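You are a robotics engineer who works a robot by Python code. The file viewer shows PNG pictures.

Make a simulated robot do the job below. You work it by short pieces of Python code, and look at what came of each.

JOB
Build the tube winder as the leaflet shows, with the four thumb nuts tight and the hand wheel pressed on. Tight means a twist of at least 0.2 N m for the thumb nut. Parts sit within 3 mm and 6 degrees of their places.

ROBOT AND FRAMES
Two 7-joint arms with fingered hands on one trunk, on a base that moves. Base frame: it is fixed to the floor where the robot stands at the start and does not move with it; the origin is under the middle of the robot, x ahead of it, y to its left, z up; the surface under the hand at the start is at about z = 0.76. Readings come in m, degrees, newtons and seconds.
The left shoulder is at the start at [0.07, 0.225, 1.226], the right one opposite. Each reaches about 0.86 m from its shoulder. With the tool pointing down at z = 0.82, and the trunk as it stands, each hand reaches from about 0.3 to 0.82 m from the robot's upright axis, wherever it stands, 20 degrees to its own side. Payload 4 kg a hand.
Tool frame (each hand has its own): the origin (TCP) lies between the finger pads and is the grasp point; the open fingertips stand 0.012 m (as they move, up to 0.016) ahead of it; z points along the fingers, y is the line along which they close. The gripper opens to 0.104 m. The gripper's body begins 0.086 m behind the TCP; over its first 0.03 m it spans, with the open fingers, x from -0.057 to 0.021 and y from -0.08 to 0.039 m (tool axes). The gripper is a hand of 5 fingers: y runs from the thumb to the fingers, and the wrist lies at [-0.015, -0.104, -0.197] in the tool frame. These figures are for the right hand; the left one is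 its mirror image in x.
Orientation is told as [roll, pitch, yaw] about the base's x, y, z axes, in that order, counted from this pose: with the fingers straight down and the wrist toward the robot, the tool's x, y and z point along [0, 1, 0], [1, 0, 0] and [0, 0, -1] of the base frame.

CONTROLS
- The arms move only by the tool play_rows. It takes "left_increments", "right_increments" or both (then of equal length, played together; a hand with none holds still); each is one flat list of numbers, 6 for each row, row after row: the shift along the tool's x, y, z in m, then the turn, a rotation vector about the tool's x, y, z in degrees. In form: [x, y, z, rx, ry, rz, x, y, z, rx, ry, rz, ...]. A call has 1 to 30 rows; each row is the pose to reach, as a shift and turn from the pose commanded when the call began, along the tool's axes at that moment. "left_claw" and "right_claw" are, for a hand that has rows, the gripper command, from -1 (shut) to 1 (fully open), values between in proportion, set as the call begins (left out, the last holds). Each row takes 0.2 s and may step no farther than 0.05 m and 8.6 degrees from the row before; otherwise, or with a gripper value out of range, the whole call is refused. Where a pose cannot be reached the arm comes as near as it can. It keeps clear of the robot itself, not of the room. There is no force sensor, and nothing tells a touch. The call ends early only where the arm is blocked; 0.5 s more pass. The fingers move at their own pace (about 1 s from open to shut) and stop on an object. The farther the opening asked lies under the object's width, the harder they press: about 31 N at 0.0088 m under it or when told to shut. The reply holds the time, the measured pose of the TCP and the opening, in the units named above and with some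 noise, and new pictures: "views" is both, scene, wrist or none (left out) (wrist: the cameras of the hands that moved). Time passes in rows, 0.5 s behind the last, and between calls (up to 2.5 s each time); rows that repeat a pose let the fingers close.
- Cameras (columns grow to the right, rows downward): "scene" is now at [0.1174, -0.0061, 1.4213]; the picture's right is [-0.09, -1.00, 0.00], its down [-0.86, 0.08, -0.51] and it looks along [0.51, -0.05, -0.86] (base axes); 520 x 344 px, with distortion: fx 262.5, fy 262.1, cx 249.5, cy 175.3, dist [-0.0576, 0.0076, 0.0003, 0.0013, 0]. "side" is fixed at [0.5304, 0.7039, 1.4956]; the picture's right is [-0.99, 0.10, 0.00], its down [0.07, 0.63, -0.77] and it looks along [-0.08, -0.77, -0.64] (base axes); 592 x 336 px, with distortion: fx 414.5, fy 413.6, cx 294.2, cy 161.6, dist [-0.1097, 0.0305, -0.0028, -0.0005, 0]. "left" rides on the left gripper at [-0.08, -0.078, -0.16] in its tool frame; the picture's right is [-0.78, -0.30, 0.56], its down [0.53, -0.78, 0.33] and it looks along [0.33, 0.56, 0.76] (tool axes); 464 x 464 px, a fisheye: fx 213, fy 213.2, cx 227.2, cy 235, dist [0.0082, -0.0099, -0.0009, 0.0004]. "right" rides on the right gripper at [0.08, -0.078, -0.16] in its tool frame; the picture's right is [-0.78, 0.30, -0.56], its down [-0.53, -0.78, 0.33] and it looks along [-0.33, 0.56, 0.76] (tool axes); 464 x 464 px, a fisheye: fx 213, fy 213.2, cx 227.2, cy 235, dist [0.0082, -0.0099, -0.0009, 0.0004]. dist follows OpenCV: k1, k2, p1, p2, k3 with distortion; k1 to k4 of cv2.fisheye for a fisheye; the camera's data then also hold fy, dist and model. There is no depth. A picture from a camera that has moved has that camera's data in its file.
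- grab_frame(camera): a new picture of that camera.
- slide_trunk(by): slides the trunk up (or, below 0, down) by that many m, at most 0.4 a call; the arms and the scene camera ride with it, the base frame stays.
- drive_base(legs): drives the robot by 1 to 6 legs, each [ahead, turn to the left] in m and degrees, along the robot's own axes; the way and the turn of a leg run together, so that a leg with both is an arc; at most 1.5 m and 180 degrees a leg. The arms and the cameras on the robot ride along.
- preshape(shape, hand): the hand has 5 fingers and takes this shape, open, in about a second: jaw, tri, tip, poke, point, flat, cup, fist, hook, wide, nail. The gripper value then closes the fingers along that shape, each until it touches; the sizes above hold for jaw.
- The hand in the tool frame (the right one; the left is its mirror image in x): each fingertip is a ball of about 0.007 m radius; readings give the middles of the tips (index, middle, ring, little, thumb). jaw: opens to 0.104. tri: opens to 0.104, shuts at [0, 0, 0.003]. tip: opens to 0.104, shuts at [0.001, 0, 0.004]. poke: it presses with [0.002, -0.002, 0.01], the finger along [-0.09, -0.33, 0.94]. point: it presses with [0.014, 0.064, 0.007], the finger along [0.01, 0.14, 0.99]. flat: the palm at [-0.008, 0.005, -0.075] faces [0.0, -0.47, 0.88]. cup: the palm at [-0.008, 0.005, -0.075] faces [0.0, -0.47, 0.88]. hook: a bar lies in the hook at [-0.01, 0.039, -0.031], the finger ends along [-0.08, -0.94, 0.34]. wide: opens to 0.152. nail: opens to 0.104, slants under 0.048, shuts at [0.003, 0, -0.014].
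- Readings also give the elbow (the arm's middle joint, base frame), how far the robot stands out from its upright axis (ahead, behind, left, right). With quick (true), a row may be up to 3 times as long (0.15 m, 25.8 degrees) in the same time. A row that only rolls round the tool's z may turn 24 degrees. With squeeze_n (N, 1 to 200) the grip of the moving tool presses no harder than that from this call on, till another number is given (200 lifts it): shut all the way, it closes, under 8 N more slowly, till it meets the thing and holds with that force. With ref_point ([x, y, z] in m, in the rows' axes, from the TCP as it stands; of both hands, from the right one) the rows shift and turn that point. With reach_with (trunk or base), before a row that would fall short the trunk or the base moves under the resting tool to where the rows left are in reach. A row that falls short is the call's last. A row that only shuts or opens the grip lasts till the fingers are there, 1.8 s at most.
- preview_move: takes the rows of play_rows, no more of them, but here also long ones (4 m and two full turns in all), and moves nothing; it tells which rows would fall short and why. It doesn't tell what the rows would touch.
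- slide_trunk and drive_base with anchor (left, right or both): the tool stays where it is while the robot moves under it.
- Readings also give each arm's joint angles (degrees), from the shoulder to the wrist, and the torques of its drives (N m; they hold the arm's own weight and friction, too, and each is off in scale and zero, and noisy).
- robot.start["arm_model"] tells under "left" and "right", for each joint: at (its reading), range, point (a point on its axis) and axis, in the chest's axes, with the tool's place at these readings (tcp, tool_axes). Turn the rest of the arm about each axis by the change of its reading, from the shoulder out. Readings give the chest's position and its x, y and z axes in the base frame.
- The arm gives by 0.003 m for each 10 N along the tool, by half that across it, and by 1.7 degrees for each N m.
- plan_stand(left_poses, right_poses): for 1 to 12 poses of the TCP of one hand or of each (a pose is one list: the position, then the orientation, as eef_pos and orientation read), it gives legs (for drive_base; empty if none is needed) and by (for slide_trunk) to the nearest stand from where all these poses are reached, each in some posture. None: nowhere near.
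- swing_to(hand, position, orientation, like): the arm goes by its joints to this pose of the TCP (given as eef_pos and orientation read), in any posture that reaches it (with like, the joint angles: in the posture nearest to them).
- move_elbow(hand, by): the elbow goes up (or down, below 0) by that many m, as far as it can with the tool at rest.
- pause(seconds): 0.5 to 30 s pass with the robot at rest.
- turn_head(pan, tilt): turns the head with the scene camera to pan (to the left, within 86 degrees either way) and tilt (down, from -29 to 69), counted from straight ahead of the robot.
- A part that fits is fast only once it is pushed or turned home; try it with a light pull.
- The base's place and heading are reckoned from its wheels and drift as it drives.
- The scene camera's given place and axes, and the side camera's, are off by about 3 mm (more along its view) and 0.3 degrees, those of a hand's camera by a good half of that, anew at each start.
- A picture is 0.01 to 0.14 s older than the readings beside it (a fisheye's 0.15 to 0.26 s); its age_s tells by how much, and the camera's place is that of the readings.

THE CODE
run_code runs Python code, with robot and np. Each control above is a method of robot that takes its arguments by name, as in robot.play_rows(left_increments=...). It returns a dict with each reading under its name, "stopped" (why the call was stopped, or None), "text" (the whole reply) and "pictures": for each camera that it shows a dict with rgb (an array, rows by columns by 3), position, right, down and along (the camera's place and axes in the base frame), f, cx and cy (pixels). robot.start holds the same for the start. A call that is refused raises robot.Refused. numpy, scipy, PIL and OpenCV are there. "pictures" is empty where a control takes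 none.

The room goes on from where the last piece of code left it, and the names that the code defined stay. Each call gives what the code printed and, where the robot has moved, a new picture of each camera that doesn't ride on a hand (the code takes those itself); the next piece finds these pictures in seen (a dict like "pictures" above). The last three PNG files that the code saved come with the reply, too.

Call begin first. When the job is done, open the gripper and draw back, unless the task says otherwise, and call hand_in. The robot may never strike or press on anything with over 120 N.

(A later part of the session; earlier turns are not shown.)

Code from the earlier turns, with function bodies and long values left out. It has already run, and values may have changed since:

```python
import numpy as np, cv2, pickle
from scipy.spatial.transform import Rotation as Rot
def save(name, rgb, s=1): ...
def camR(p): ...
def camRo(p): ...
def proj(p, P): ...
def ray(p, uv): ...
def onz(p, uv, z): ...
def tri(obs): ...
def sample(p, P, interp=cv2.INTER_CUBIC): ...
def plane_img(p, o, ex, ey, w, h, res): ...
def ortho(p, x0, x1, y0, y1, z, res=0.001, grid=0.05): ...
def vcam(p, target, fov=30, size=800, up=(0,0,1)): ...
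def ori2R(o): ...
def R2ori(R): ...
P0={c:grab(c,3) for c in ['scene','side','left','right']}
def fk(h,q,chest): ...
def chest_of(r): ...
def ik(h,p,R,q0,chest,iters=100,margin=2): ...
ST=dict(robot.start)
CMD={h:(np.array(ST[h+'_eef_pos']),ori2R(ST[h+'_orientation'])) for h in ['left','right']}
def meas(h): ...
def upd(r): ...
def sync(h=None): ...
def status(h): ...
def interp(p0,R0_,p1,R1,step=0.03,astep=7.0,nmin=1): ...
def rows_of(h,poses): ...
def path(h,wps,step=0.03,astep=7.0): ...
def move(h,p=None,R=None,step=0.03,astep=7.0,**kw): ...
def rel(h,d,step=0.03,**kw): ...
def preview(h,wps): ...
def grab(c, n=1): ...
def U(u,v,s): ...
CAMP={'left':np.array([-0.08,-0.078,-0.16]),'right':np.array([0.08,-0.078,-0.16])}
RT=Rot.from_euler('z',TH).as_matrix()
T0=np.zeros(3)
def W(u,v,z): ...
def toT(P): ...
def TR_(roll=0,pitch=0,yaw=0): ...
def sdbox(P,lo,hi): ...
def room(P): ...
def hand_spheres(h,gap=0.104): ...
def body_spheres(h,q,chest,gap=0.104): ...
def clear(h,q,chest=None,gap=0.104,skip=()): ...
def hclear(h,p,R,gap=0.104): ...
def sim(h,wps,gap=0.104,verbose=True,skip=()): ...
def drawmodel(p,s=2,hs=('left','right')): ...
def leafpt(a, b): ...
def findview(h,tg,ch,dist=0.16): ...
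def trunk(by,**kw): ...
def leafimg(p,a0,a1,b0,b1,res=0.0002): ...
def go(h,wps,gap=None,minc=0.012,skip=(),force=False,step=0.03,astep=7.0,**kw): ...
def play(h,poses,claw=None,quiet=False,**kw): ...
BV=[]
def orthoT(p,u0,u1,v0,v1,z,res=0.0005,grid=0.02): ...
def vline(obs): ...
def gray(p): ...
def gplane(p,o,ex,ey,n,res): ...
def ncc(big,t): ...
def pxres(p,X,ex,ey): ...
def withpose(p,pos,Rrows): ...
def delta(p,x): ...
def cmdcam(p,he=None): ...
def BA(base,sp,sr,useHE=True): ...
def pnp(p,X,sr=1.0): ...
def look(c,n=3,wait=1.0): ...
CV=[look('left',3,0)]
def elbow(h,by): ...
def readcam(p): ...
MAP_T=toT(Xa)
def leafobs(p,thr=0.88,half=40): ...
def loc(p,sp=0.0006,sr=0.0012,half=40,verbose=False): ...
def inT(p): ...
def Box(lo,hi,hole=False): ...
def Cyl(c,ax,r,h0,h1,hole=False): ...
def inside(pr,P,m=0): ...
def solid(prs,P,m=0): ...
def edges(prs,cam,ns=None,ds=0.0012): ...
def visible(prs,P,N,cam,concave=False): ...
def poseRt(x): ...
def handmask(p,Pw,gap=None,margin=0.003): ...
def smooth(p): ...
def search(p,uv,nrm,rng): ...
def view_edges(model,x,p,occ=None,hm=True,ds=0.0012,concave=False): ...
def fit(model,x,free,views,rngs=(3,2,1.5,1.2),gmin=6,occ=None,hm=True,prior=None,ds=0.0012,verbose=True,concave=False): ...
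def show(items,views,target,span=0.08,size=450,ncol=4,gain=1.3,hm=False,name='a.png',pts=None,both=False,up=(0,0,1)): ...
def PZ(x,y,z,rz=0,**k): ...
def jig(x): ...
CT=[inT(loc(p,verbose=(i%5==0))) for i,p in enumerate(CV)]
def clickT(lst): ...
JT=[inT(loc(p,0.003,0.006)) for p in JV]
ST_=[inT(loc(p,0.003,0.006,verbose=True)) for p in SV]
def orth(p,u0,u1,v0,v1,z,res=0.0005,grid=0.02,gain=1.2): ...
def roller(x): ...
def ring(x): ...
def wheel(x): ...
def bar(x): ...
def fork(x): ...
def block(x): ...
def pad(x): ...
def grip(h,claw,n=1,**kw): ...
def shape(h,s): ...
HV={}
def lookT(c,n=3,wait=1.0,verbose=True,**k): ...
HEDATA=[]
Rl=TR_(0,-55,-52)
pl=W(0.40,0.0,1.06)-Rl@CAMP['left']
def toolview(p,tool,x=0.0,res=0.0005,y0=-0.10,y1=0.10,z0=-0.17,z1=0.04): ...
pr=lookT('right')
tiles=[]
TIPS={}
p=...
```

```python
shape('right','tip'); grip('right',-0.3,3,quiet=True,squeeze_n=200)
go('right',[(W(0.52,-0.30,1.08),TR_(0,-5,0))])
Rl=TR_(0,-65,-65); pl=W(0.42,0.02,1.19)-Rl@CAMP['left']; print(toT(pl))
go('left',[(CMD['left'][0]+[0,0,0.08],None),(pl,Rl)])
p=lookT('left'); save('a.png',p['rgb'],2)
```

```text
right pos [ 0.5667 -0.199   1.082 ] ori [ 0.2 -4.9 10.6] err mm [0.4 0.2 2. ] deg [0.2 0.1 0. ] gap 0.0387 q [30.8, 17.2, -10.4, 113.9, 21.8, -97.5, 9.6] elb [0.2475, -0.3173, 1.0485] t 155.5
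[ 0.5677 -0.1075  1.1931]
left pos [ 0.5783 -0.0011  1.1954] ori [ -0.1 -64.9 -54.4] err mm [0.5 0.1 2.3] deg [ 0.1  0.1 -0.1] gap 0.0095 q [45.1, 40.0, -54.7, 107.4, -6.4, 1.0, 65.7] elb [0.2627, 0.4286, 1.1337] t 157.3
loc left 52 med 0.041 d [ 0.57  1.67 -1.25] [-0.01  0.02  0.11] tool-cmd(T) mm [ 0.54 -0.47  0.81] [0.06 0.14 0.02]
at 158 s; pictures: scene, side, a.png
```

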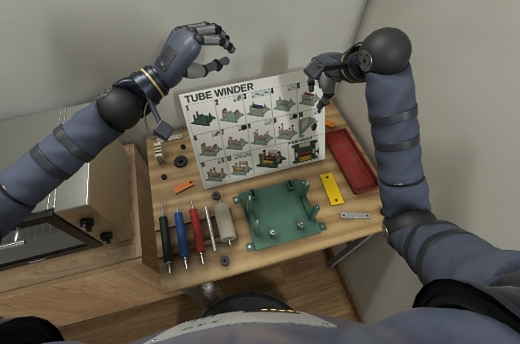

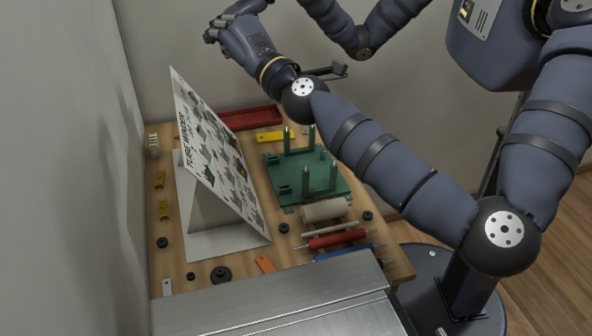

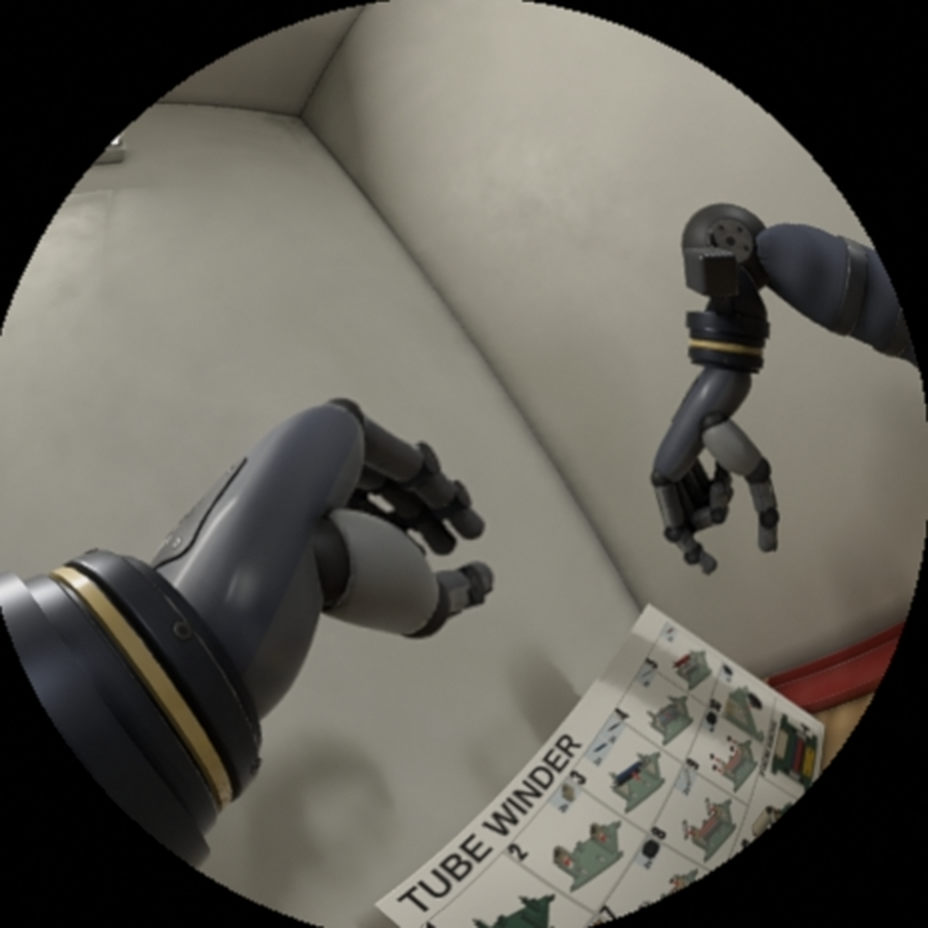

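```python
WP=np.array([-0.015,-0.104,-0.197]); HAX=np.array([0,0.602,0.7985])
p0,R0c=CMD['right']; wpt=p0+R0c@WP; CARVE=[]
for a in [0,-30,-60,-90,-120,30,60,90]:
    R=R0c@Rot.from_rotvec(HAX*np.radians(a)).as_matrix()
    cur=CMD['right'][1]; a0=np.degrees(Rot.from_matrix(R0c.T@cur).as_rotvec()@HAX); n=max(1,int(np.ceil(abs(a-a0)/7)))
    ps=[]
    for k in range(1,n+1):
        Rk=R0c@Rot.from_rotvec(HAX*np.radians(a0+(a-a0)*k/n)).as_matrix(); ps.append((wpt-Rk@WP,Rk))
    r=play('right',ps,quiet=True)
    if r['stopped']: break
    p=lookT('left',2,0.8,False); t,Rm=meas('right'); CARVE.append((p,(toT(t),RT.T@Rm),list(ST['right_joint angles'])))
    print(a,ST['right_joint angles'])
go('right',[(p0,R0c)])
def silh(p):
    g=cv2.cvtColor(p['rgb'],cv2.COLOR_RGB2GRAY).astype(np.float32); bg=np.max([cv2.cvtColor(c[0]['rgb'],cv2.COLOR_RGB2GRAY) for c in CARVE],0).astype(np.float32)
    bg=cv2.GaussianBlur(cv2.dilate(bg,np.ones((61,61))),(0,0),10); return g/np.maximum(bg,1)
tl=[]
for p,(t,R),q in CARVE:
    v=vcam(p,t+R@np.array([0,-0.06,-0.13]),fov=50,size=400); tl.append(v['rgb'])
save('a.png',np.vstack([np.hstack(tl[:4]),np.hstack(tl[4:8])])*1.3)
```

```text
0 [30.6, 16.5, -9.8, 113.9, 21.2, -97.6, 8.8]
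-30 [32.8, 25.4, -17.2, 114.0, 27.7, -93.9, -12.6]
-60 [36.1, 33.0, -24.7, 114.1, 32.7, -89.4, -34.8]
-90 [40.5, 39.4, -32.5, 114.1, 37.2, -85.1, -58.6]
-120 [45.2, 44.4, -40.2, 114.3, 39.9, -80.9, -83.2]
30 [30.0, 12.2, -6.7, 114.0, 17.6, -99.4, 34.3]
60 [29.8, 12.5, -6.8, 114.3, 18.0, -99.5, 64.5]
90 [29.9, 12.8, -7.0, 114.0, 18.3, -99.2, 94.9]
right pos [ 0.5663 -0.1995  1.0822] ori [-0.1 -5.  10.9] err mm [-0.  -0.3  2.2] deg [-0.1 -0.   0.3] gap 0.0387 q [37.7, 36.0, -28.1, 114.2, 35.0, -87.2, 27.8] elb [0.2501, -0.4112, 1.1043] t 181.1
at 181 s; pictures: scene, side, a.png
```

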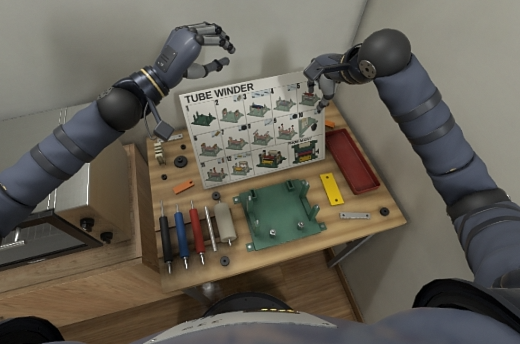

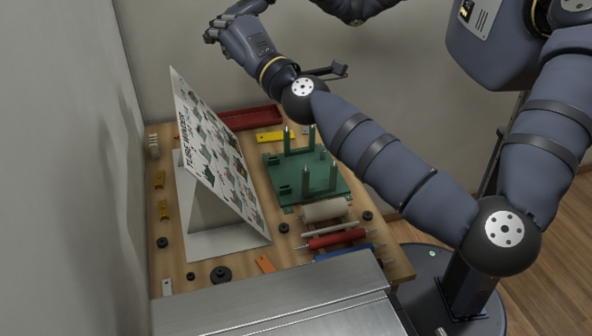

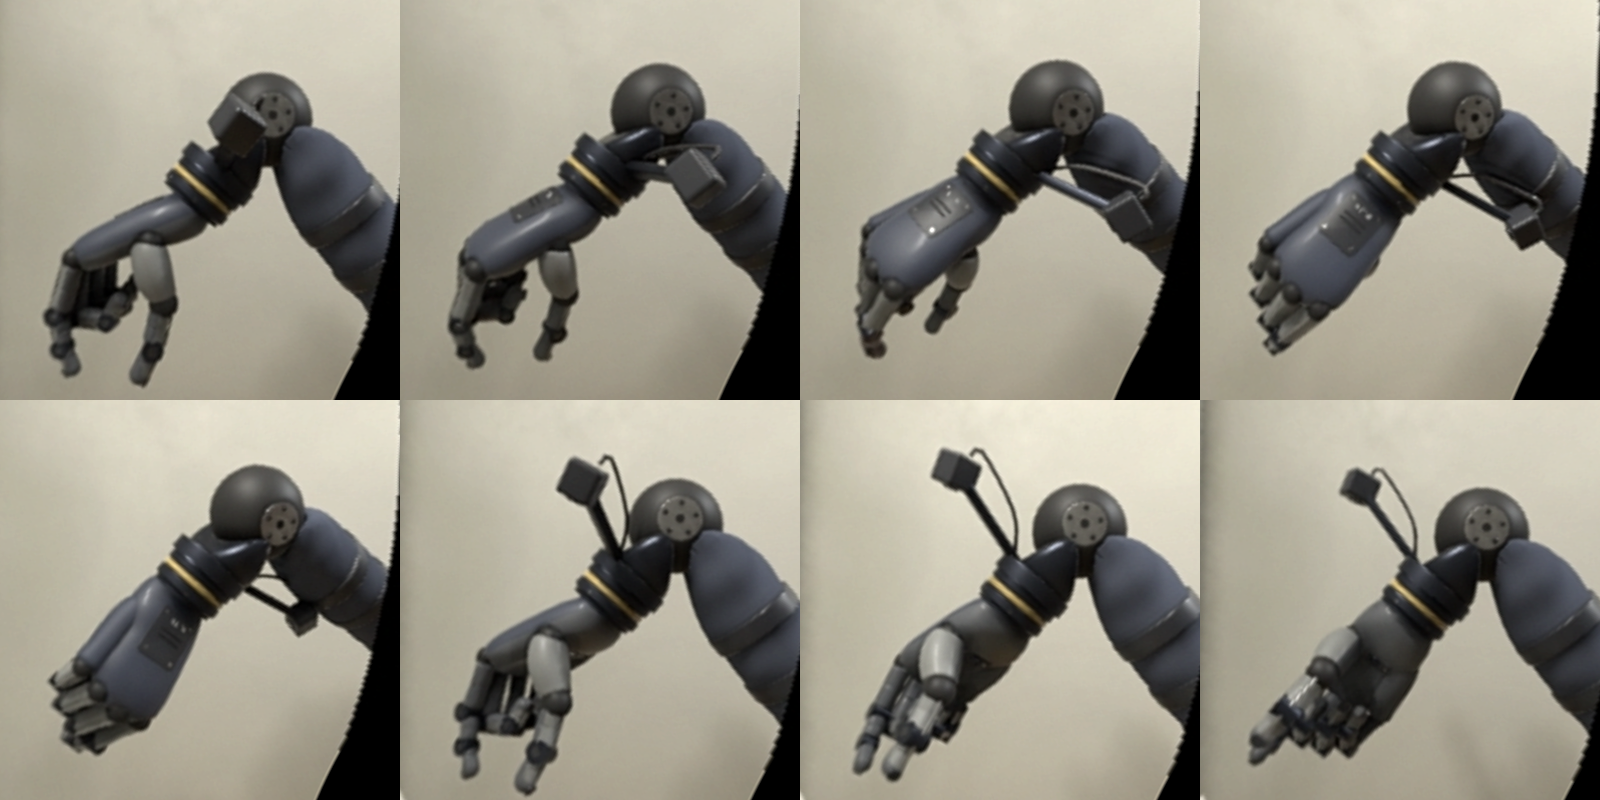

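```python
gx=np.arange(-0.08,0.1301,0.002); gy=np.arange(-0.16,0.0801,0.002); gz=np.arange(-0.26,0.0201,0.002)
G=np.stack(np.meshgrid(gx,gy,gz,indexing='ij'),-1).reshape(-1,3); keep=np.ones(len(G),bool)
for p,(t,R),q in CARVE:
    s=silh(p); rgb=p['rgb'].astype(int); m=(s<0.72)|((rgb[...,0]-rgb[...,2])>45)|((rgb[...,2]-rgb[...,0])>-4)
    m=cv2.morphologyEx(m.astype(np.uint8),cv2.MORPH_CLOSE,np.ones((3,3))).astype(np.float32)
    idx=np.where(keep)[0]; uv=proj(p,G[idx]@R.T+t); iu=np.clip(np.round(uv).astype(int),0,463); keep[idx]=m[iu[:,1],iu[:,0]]>0.5
V=keep.reshape(len(gx),len(gy),len(gz))
def projimg(V,ax,ga,gb,S=None):
    d=V.sum(ax).T.astype(float); img=(255-np.clip(d*6+(d>0)*70,0,255)).astype(np.uint8); img=cv2.cvtColor(cv2.resize(img,None,fx=6,fy=6,interpolation=cv2.INTER_NEAREST),cv2.COLOR_GRAY2RGB)
    for a in np.arange(np.ceil(ga[0]/0.02-1e-6)*0.02,ga[-1]+1e-6,0.02):
        c=int((a-ga[0])/0.002*6+3); cv2.line(img,(c,0),(c,img.shape[0]),(200,220,255),1); cv2.putText(img,'%d'%round(a*1000),(c-12,12),0,0.4,(255,0,0),1)
    for b in np.arange(np.ceil(gb[0]/0.02-1e-6)*0.02,gb[-1]+1e-6,0.02):
        c=int((b-gb[0])/0.002*6+3); cv2.line(img,(0,c),(img.shape[1],c),(200,220,255),1); cv2.putText(img,'%d'%round(b*1000),(0,c+4),0,0.4,(255,0,0),1)
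    if S is not None:
        ia=[i for i in range(3) if i!=ax]
        for s in S: cv2.circle(img,(int((s[ia[0]]-ga[0])/0.002*6+3),int((s[ia[1]]-gb[0])/0.002*6+3)),int(s[3]/0.002*6),(0,200,0),1)
    return img
save('a.png',np.hstack([projimg(V,0,gy,gz),projimg(V,1,gx,gz)]))
```

```text
at 181 s; pictures: a.png
```

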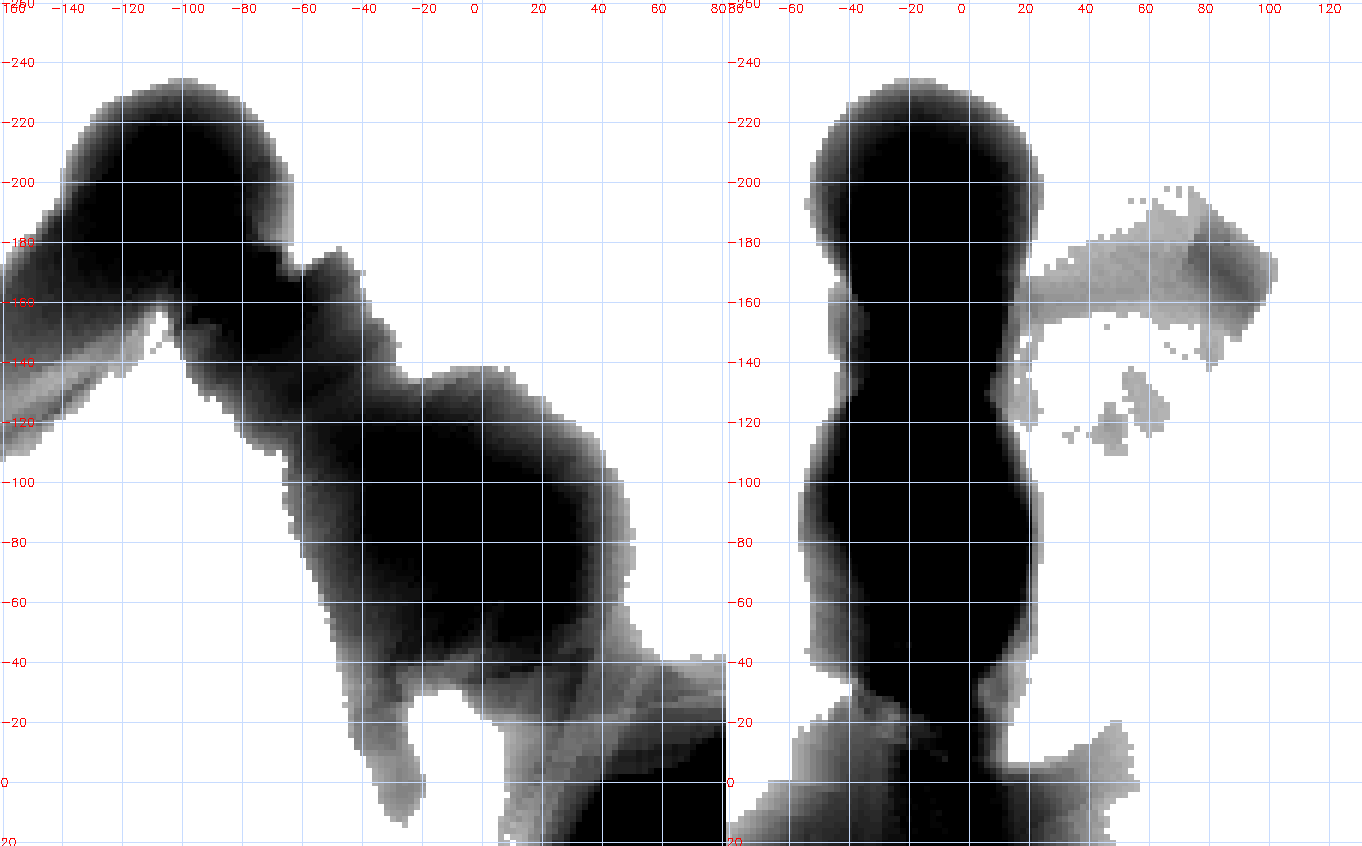

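```python
lib7 = r'''
_HS={}
def hand_spheres(h,gap=0.104,shp=None):
    shp=shp or ST[h+'_shape']; key=(h,round(gap,3),shp)
    if key in _HS: return _HS[key]
    g=gap/2+0.007; S=[]
    def seg(a,b,r0,r1,n):
        for t in np.linspace(0,1,n): S.append(list(np.array(a)*(1-t)+np.array(b)*t)+[r0*(1-t)+r1*t])
    MCP=[(0.014,0.033,-0.080),(-0.006,0.036,-0.082),(-0.026,0.032,-0.080),(-0.047,0.020,-0.083)]
    CUR=[None,[(-0.008,0.031,-0.031),(-0.009,0.003,-0.033),(-0.009,-0.004,-0.048)],[(-0.025,0.022,-0.037),(-0.025,-0.003,-0.04),(-0.025,-0.007,-0.056)],[(-0.044,0.015,-0.045),(-0.04,-0.005,-0.047),(-0.036,-0.008,-0.062)]]
    TX={'tip':[0.0],'nail':[0.002],'tri':[0.0095,-0.009],'jaw':[0.006,-0.011,-0.028,-0.043]}.get(shp,[0.006,-0.011,-0.028,-0.043]); TZ=[0.004,0.004,0,-0.012]
    nail=shp=='nail' and gap<0.05
    for i in range(4):
        if i<len(TX):
            tip=np.array([TX[i],g,TZ[i]]); dip=np.array([TX[i]*0.8+MCP[i][0]*0.2,gap*0.47+0.017,TZ[i]-0.012]); pip=np.array([(TX[i]+MCP[i][0])/2,0.028+0.37*gap,TZ[i]-0.037])
            if nail: tip[2]=-0.014; dip[1:]=[g+0.018,-0.016]; pip[1:]=[0.04+gap*0.5,-0.035]
        else: pip,dip,tip=map(np.array,CUR[i])
        seg(MCP[i],pip,0.009,0.0085,5); seg(pip,dip,0.008,0.0075,4); seg(dip,tip,0.0075,0.007,3)
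    tm=[0.003,-0.027-0.30*gap,-0.05]; ti=[0.001,-(gap*0.47+0.015),-0.015]; tt=[0,-g,0.003]
    if nail: tm[1]=-0.04-0.2*gap; ti[1:]=[-g-0.022,-0.018]; tt[2]=-0.014
    seg([0.004,-0.028,-0.095],[0.004,-0.028-0.1*gap,-0.07],0.014,0.015,3); seg(tm,ti,0.01,0.008,5); seg(ti,tt,0.008,0.007,3)
    for a,b in [((0.009,0.022,-0.086),(0.0,-0.048,-0.118)),((-0.016,0.022,-0.088),(-0.015,-0.048,-0.12)),((-0.043,0.010,-0.088),(-0.028,-0.048,-0.118))]: seg(a,b,0.014,0.016,6)
    seg([-0.015,-0.060,-0.140],[-0.015,-0.078,-0.163],0.033,0.033,3)
    S.append([-0.015,-0.104,-0.197,0.039])
    S.append([0.084,-0.086,-0.169,0.021]); S.append([0.052,-0.08,-0.172,0.016])
    S=np.array(S)
    if h=='left': S[:,0]*=-1
    _HS[key]=S
    return S
FT=np.array([0.12,0.22,0.33,0.46,0.6,0.73,0.86,1.0]); FR=np.array([0.034,0.041,0.045,0.047,0.048,0.048,0.048,0.054])
def body_spheres(h,q,chest,gap=0.104):
    p,R,pts,ax=fk(h,q,chest); S=hand_spheres(h,gap)
    t=np.linspace(0,1,7)[:-1,None]
    C=np.vstack([S[:,:3]@R.T+p,pts[5]*(1-FT[:,None])+pts[3]*FT[:,None],pts[1]*(1-t)+pts[3]*t])
    return C,np.r_[S[:,3],FR,0.07,[0.057]*5]
'''
open('lib7.py','w').write(lib7); exec(lib7)
tl=[]
for p,(t,R),q in CARVE[:8:1]:
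    v=vcam(p,t+R@np.array([0,-0.08,-0.12]),fov=56,size=450); img=np.ascontiguousarray(np.clip(v['rgb']*1.3,0,255).astype(np.uint8))
    C,r=body_spheres('right',q,chest_of(ST),0.038); C=toT(C)
    for c,rr,w in zip(C,r,proj(v,C)):
        dz=(c-v['position'])@v['along']
        if w[0]>-500 and dz>0.1: cv2.circle(img,(int(w[0]),int(w[1])),int(rr/dz*v['f']),(0,255,0),1)
    tl.append(img)
save('a.png',np.vstack([np.hstack(tl[:4]),np.hstack(tl[4:8])]))
elbow('right',-0.05)
go('left',[(W(0.48,0.05,1.08),TR_(0,-30,-30)),(W(0.30,0.02,0.95),TR_(0,10,-30))])
p=lookT('left'); UV1=p; save('b.png',p['rgb'],2)
```

```text
right pos [ 0.5655 -0.1985  1.0804] ori [ 0.4 -5.  10.7] err mm [-0.8  0.7  0.4] deg [0.4 0.1 0.1] gap 0.0387 q [32.1, 23.8, -15.7, 114.1, 26.8, -94.4, 16.0] elb [0.2471, -0.3516, 1.063] t 182.0
{}
NOT MOVED: clearance {} ik err 0.012935536425002494 [  10.   28.  -53.  142.    7. -103.   43.]
Traceback (most recent call last):
  File "code39", line 49, in <module>
    go('left',[(W(0.48,0.05,1.08),TR_(0,-30,-30)),(W(0.30,0.02,0.95),TR_(0,10,-30))])
    ~~^^^^^^^^^^^^^^^^^^^^^^^^^^^^^^^^^^^^^^^^^^^^^^^^^^^^^^^^^^^^^^^^^^^^^^^^^^^^^^^
  File "code9", line 10, in go
    print('NOT MOVED: clearance',bad,'ik err',e,np.round(q)); raise RuntimeError('unsafe')
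                                                              ^^^^^^^^^^^^^^^^^^^^^^^^^^^^
RuntimeError: unsafe
at 182 s; pictures: scene, side, a.png
```

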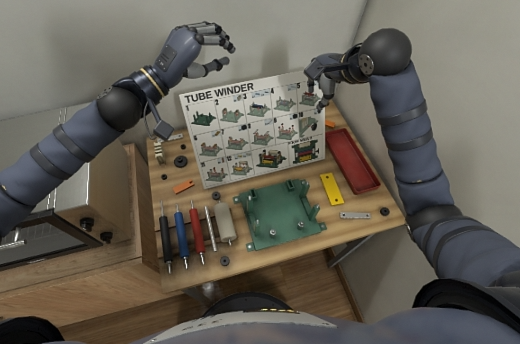

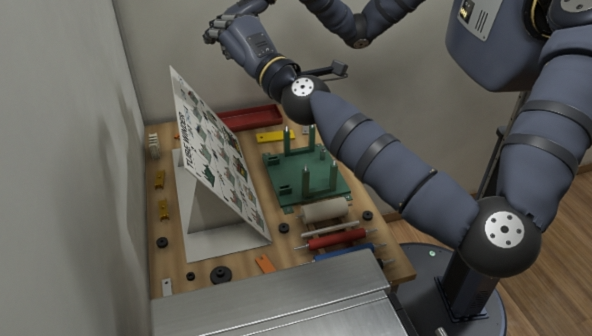

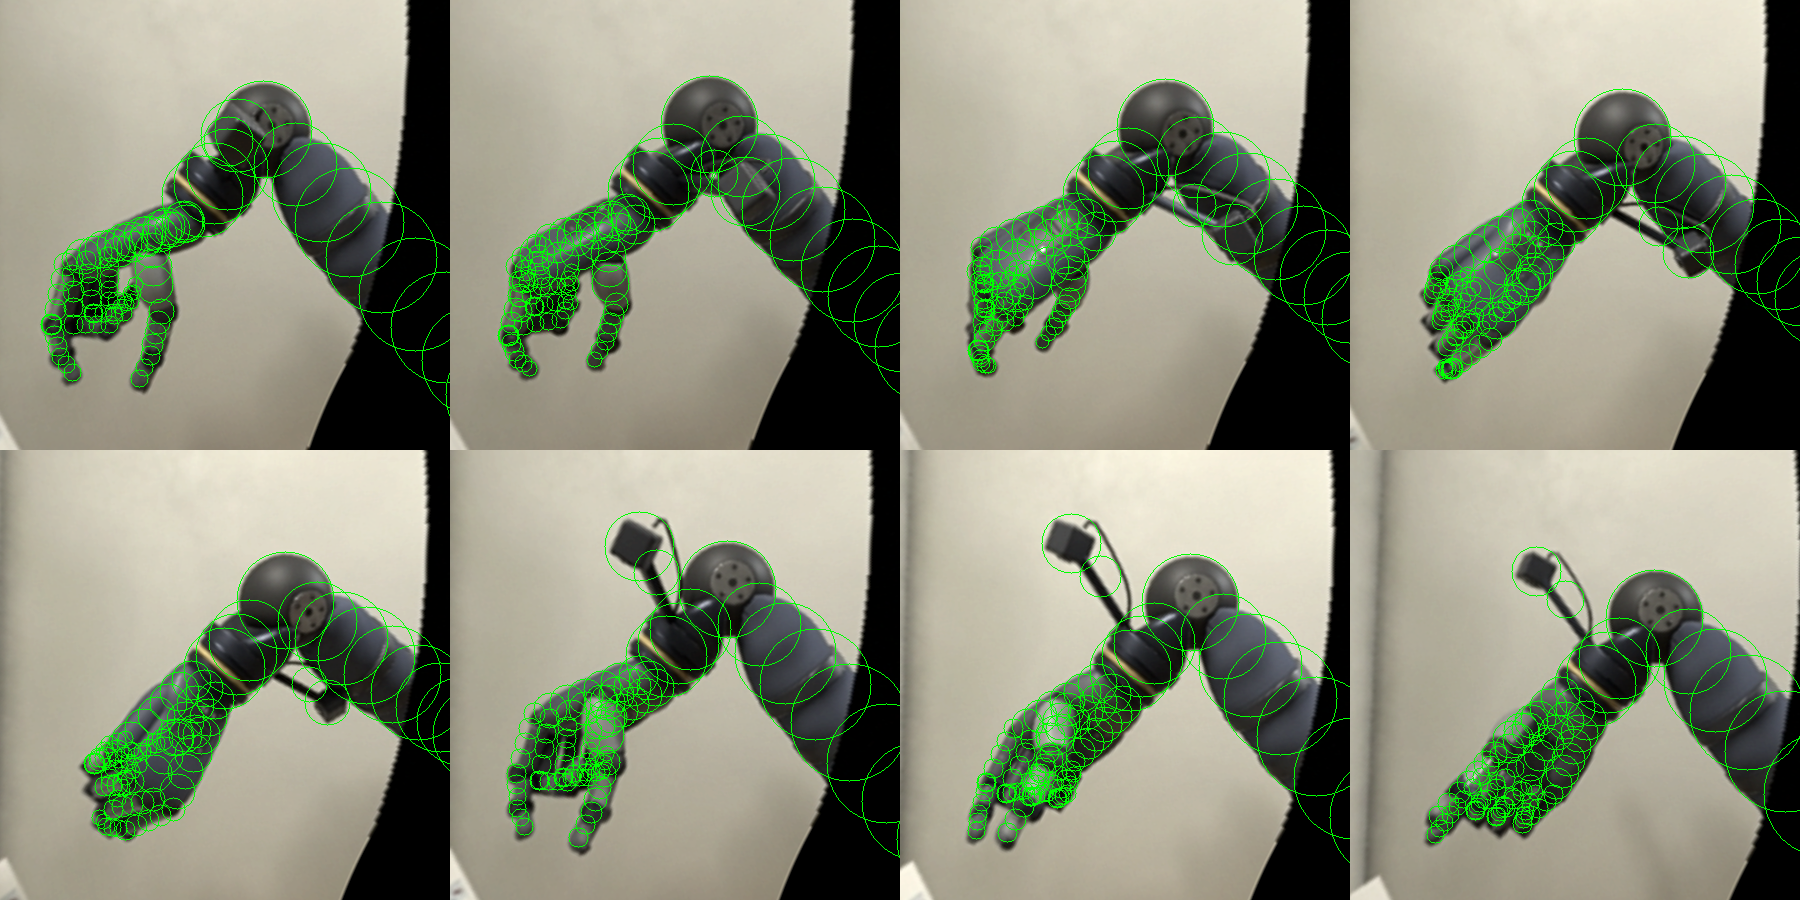

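```python
lib7=lib7.replace("(-0.008,0.031,-0.031)","(-0.010,0.033,-0.029)").replace("(-0.025,0.022,-0.037)","(-0.029,0.026,-0.034)").replace("(-0.044,0.015,-0.045)","(-0.046,0.015,-0.043)"); open('lib7.py','w').write(lib7); exec(lib7)
go('left',[(W(0.48,0.05,1.08),TR_(0,-30,-30)),(W(0.40,0.02,0.93),TR_(0,-5,-30)),(W(0.30,-0.03,0.86),TR_(0,5,-30))],skip=('jig','rolls'))
p=lookT('left'); UV1=p; save('a.png',np.clip(255*(p['rgb']/255*1.3)**0.7,0,255),2)
tl=[]
for pan,tilt in [(60,69),(10,69),(-50,69),(86,40)]:
    r=upd(robot.turn_head(pan=pan,tilt=tilt)); upd(robot.pause(seconds=0.5)); s=grab('scene',2); tl.append(s)
HS=tl
save('b.png',np.clip(255*(np.vstack([np.hstack([t['rgb'] for t in tl[:2]]),np.hstack([t['rgb'] for t in tl[2:]])])/255*1.2)**0.75,0,255),1.7)
upd(robot.turn_head(pan=-5,tilt=60));
```

```text
left pos [0.3012 0.0262 0.8605] ori [ -0.2   5.  -19.2] err mm [0.8 0.5 0.5] deg [-0.2  0.1  0.2] gap 0.0095 q [25.1, 31.1, -82.8, 125.8, -0.6, -84.2, 67.3] elb [0.1959, 0.3758, 1.0469] t 186.4
  near: {'jig': 0.036, 'rolls': 0.034}
loc left 144 med 0.027 d [ 0.78 -0.41 -0.77] [-0.01 -0.09  0.02] tool-cmd(T) mm [-0.16 -0.64  0.66] [-0.2   0.03  0.13]
at 199 s; pictures: scene, side, a.png, b.png
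```

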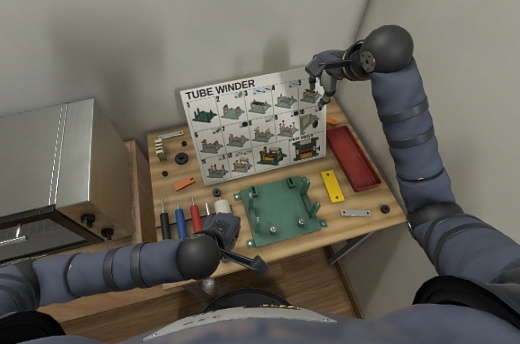

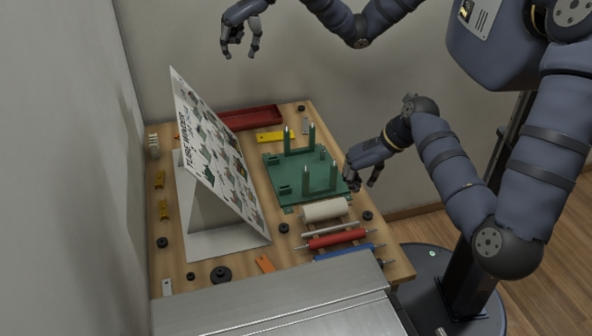

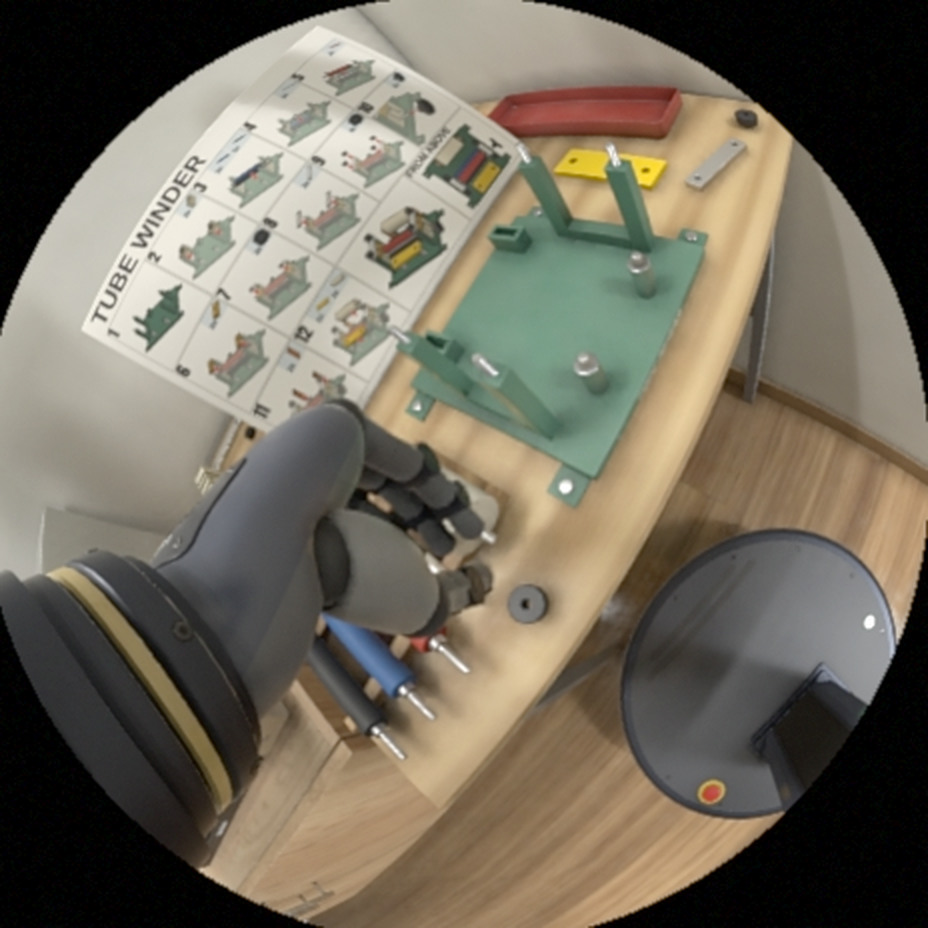

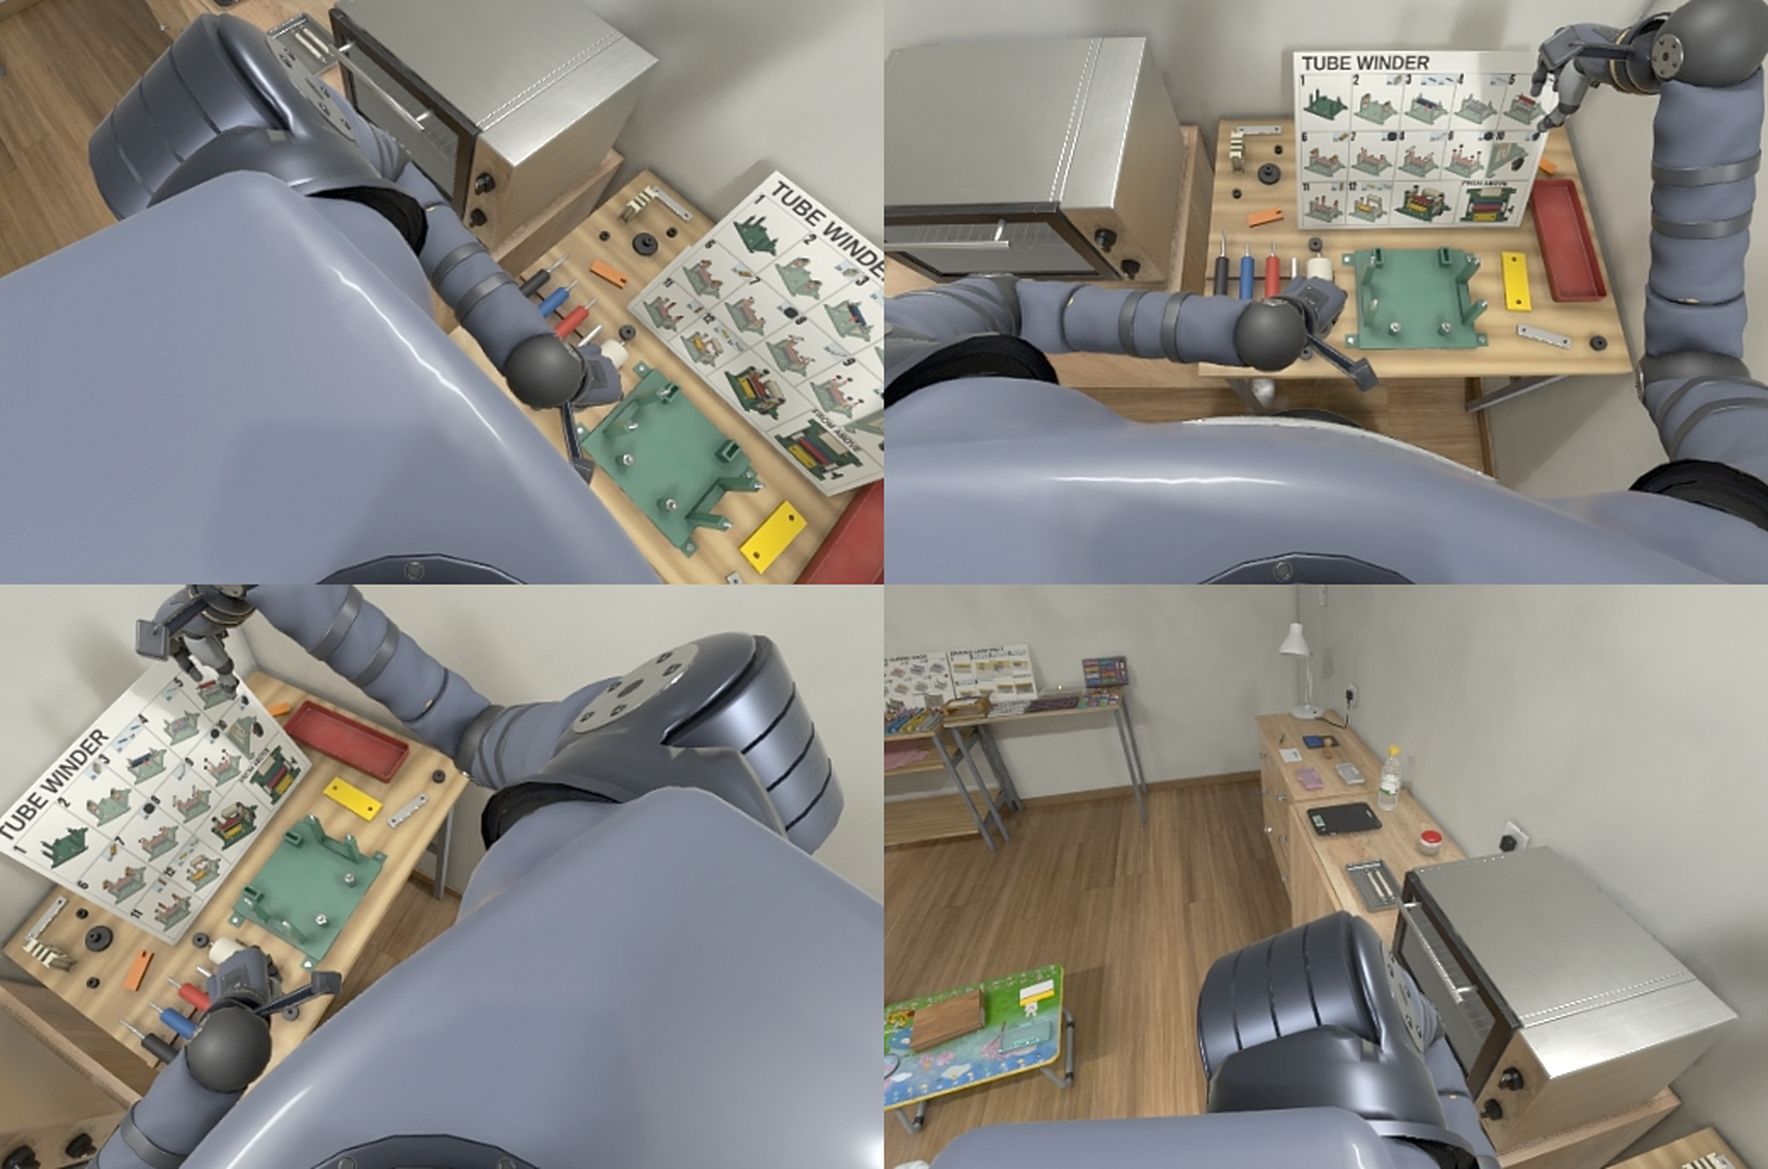

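```python
Dm=inT(dict(P0['side'],RT=RT,T0=T0)); Sm=inT(dict(P0['scene'],RT=RT,T0=T0))
print('right foot',onz(UV1,U(750,402,2),0.0),onz(Sm,U(1003,790,3),0.0), tri([(UV1,U(750,402,2)),(Sm,U(1003,790,3))]))
def vl(obs):
    A=[];b=[]
    for p,uv in obs:
        d=ray(p,uv); c=p['position']; n=np.array([-d[1],d[0]]); n/=np.linalg.norm(n); A.append(n); b.append(n@c[:2])
    x,*_=np.linalg.lstsq(np.array(A),np.array(b),rcond=None); return x,np.array(A)@x-np.array(b)
print('left leg',vl([(UV1,U(600,660,2)),(UV1,U(560,685,2)),(Sm,U(600,890,3)),(Sm,U(560,862,3)),(Dm,U(985,720,2.5))]))
print('estop',tri([(UV1,U(711,792,2)),(JT[0],U(764,1088,2.5)),(JT[1],U(803,1119,2.5))]))
for z in (0.12,0.16,0.2,0.24):
    P=np.array([onz(UV1,U(*uv,2),z) for uv in [(622,690),(660,590),(770,530),(880,595),(750,817),(660,785)]]); print(z,np.round(np.hypot(P[:,0],P[:,1]),3))
zb=0.2
print('column',[np.round(W(*onz(UV1,U(*uv,2),zb)),3) for uv in [(755,745),(822,665),(866,700)]])
sd=inT(dict(grab('side',2),RT=RT,T0=T0))
save('a.png',orth(UV1,-0.35,0.45,-0.62,0.35,0.0,0.001,0.05,1.5))
save('b.png',orth(UV1,-0.35,0.45,-0.62,0.35,zb,0.001,0.05,1.5))
save('c.png',np.clip(255*(P0['side']['rgb'][:,330:]/255*1.5)**0.7,0,255),3)
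```

```text
right foot [ 0.2878 -0.5379  0.    ] [ 0.2824 -0.5406  0.    ] (array([ 0.2898, -0.5585, -0.0471]), array([0.002, 0.002]))
left leg (array([0.2941, 0.1545]), array([0.0007, 0.0007, 0.0012, 0.0033, 0.0058]))
estop (array([-0.0415,  0.1999,  0.2731]), array([0.    , 0.0015, 0.0015]))
0.12 [0.281 0.272 0.282 0.309 0.334 0.303]
0.16 [0.274 0.27  0.276 0.293 0.311 0.287]
0.2 [0.267 0.267 0.271 0.277 0.288 0.272]
0.24 [0.26  0.265 0.266 0.262 0.266 0.257]
column [array([-0.09 ,  0.091,  0.2  ]), array([-0.078, -0.094,  0.2  ]), array([-0.212, -0.109,  0.2  ])]
at 199 s; pictures: a.png, b.png, c.png
```

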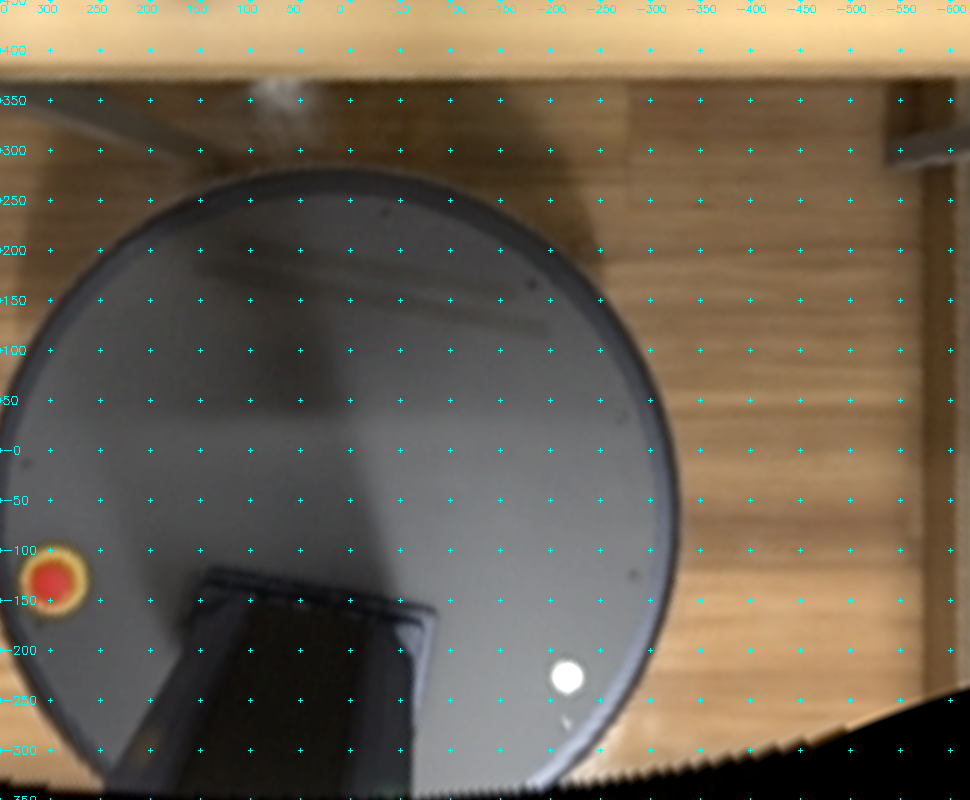

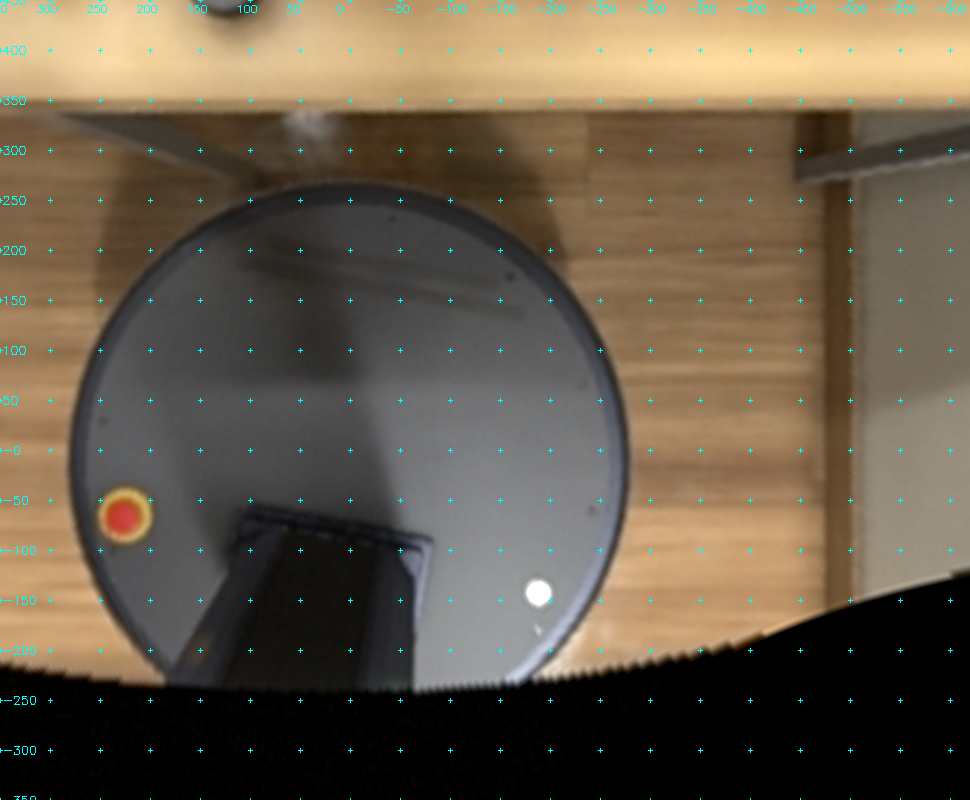

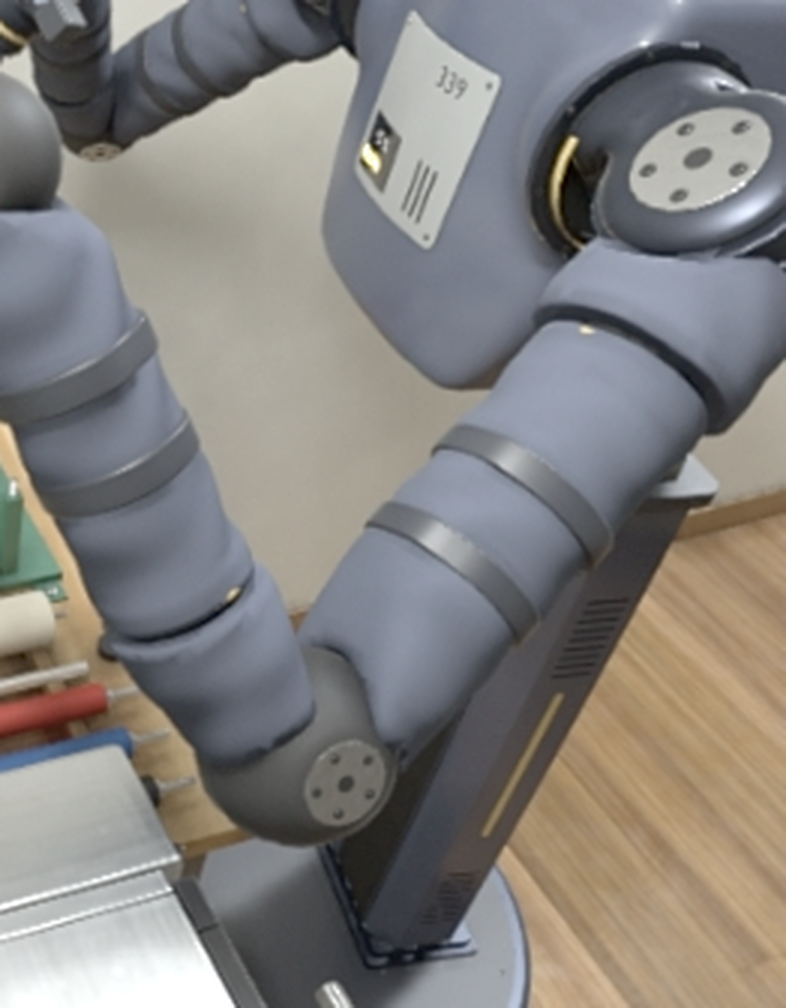

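```python
def leafm(x): return [Box([0,-x['b'],-x['th']],[x['a'],x['b'],0])]
c30,s30=np.cos(np.radians(60)),np.sin(np.radians(60))
RL=np.array([[c30,0,s30],[0,1,0],[-s30,0,c30]]).T
x=PZ(0.532,-0.204,0.763,0,a=0.297,b=0.21,th=0.003,R0=RL)
n=np.linalg.svd(MAP_T-MAP_T.mean(0))[2][2]; print('plane normal',n,'pt',MAP_T.mean(0))
LF=fit(leafm,x,['x','y','z','ry','rz','a','b','th'],CT,rngs=(5,4,3,2,1.5),ds=0.004)
R,t=poseRt(LF); print('corners',[np.round(t+R@np.array([a,b,c]),4) for a in (0,LF['a']) for b in (-LF['b'],LF['b']) for c in (0,-LF['th'])])
def hp(im): 
    im=np.log(im+5); return cv2.GaussianBlur(im,(0,0),1.5)-cv2.GaussianBlur(im,(0,0),7)
def sweep(views,mk,ds):
    out=[]
    for d in ds:
        P=mk(d); ims=[];ms=[]
        for p in views:
            uv=proj(p,P).astype(np.float32); g=cv2.remap(gray(p),uv[...,0],uv[...,1],cv2.INTER_LINEAR)
            h=hp(g); m=(np.hypot(uv[...,0]-231.5,uv[...,1]-231.5)<222)&(g>60)&(np.abs(h)<0.03); m=cv2.erode(m.astype(np.uint8),np.ones((21,21)))>0
            ims.append(h*m); ms.append(m)
        S=sum(ims); num=(S*S-sum(i*i for i in ims)).sum(); cnt=sum(m.astype(float) for m in ms); out.append(num/((cnt*(cnt-1)).sum()+1)*1e6)
    return np.array(out)
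vv,zz=np.meshgrid(np.arange(-0.5,0.3,0.002),np.arange(1.12,1.5,0.002))
ds=np.arange(0.785,0.83,0.003)
views=[CT[i] for i in [0,2,3,4,8,9,10,12,13,14,19]]
print(np.c_[ds,sweep(views,lambda d:np.stack([np.full_like(vv,d),vv,zz],-1),ds)])
uu,z2=np.meshgrid(np.arange(0.2,0.76,0.002),np.arange(0.82,1.3,0.002))
ds=np.arange(-0.595,-0.55,0.003)
views=[CT[i] for i in [2,6,7,10,11,14,15,19]]+[UV1,CARVE[0][0],HV['tip',-1][0]]
print(np.c_[ds,sweep(views,lambda d:np.stack([uu,np.full_like(uu,d),z2],-1),ds)])
```

```text
plane normal [ 0.8651  0.0085 -0.5016] pt [ 0.602  -0.2017  0.8903]
fit n 5529 med 0.11 x=530.28(0.09) y=-204.01(0.07) z=765.52(0.13) ry=0.06(0.04) rz=0.75(0.02) a=300.01(0.10) b=209.95(0.07) th=0.78(0.71)
corners [array([ 0.533 , -0.4139,  0.7655]), array([ 0.5337, -0.4139,  0.7651]), array([0.5275, 0.0059, 0.7655]), array([0.5282, 0.0059, 0.7651]), array([ 0.6833, -0.412 ,  1.0252]), array([ 0.684 , -0.412 ,  1.0248]), array([0.6778, 0.0079, 1.0252]), array([0.6784, 0.0079, 1.0248])]
[[ 0.785  12.7964]
 [ 0.788  12.9604]
 [ 0.791  13.1195]
 [ 0.794  13.2505]
 [ 0.797  13.3173]
 [ 0.8    13.3641]
 [ 0.803  12.6467]
 [ 0.806  13.0796]
 [ 0.809  12.8   ]
 [ 0.812  12.5278]
 [ 0.815  12.2382]
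 [ 0.818  12.1984]
 [ 0.821  12.065 ]
 [ 0.824  11.6209]
 [ 0.827  11.2173]]
[[-0.595   9.8885]
 [-0.592  10.143 ]
 [-0.589  10.4071]
 [-0.586  10.6535]
 [-0.583  11.0139]
 [-0.58   11.3704]
 [-0.577  11.876 ]
 [-0.574  12.1183]
 [-0.571  14.2326]
 [-0.568  15.9182]
 [-0.565  14.871 ]
 [-0.562  13.3375]
 [-0.559  13.2831]
 [-0.556  14.4236]
 [-0.553  16.0576]]
at 199 s; pictures: none, as the robot has not moved
```

```python
BT=[inT(loc(p,0.002,0.004,verbose=True)) for p in [dict(b,gap=0.01) for b in BV]]
save('a.png',np.hstack([np.clip(vcam(Dm,[0.66,-0.08,0.85],fov=24,size=700)['rgb']*1.4,0,255),np.clip(vcam(inT(dict(grab('side',3),RT=RT,T0=T0)),[0.66,-0.08,0.85],fov=24,size=700)['rgb']*1.4,0,255)]))
sd=inT(dict(grab('side',3),RT=RT,T0=T0))
def secv(p,v,u0=0.5,u1=0.84,z0=0.72,z1=1.06,res=0.0005):
    img=np.ascontiguousarray(np.clip(plane_img(p,np.array([u1,v,z1]),np.array([-1,0,0]),np.array([0,0,-1]),u1-u0,z1-z0,res)*1.4,0,255).astype(np.uint8))
    for u in np.arange(u0,u1+1e-6,0.02):
        cv2.putText(img,'%d'%round(u*1000),(int((u1-u)/res)-12,12),0,0.35,(0,255,255),1)
        for z in np.arange(z0,z1+1e-6,0.02): cv2.drawMarker(img,(int(round((u1-u)/res)),int(round((z1-z)/res))),(0,255,255),cv2.MARKER_CROSS,5,1)
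    for z in np.arange(z0,z1+1e-6,0.02): cv2.putText(img,'%d'%round(z*1000),(0,int((z1-z)/res)+4),0,0.35,(0,255,255),1)
    return img
save('a.png',np.hstack([secv(sd,-0.078),secv(ST_[0],-0.078)]))
show([],[BT[2],BT[3],sd],[0.76,-0.29,0.765],0.1,500,3,name='b.png')
show([],[BT[2],BT[3],sd],[0.77,-0.42,0.785],0.12,500,3,name='c.png')
```

```text
loc right 0 med 0 d [0. 0. 0.] [0. 0. 0.] tool-cmd(T) mm [-0.15  0.94 -0.28] [ 0.06  0.03 -0.07]
loc right 4 med 0 d [0. 0. 0.] [0. 0. 0.] tool-cmd(T) mm [-1.62 -0.79  0.53] [-0.08 -0.05  0.09]
loc right 0 med 0 d [0. 0. 0.] [0. 0. 0.] tool-cmd(T) mm [-2.54 -1.73 -1.26] [-0.18 -0.13 -0.01]
loc right 3 med 0 d [0. 0. 0.] [0. 0. 0.] tool-cmd(T) mm [ 0.18 -0.94  0.33] [-0.05  0.1  -0.13]
at 199 s; pictures: a.png, b.png, c.png
```

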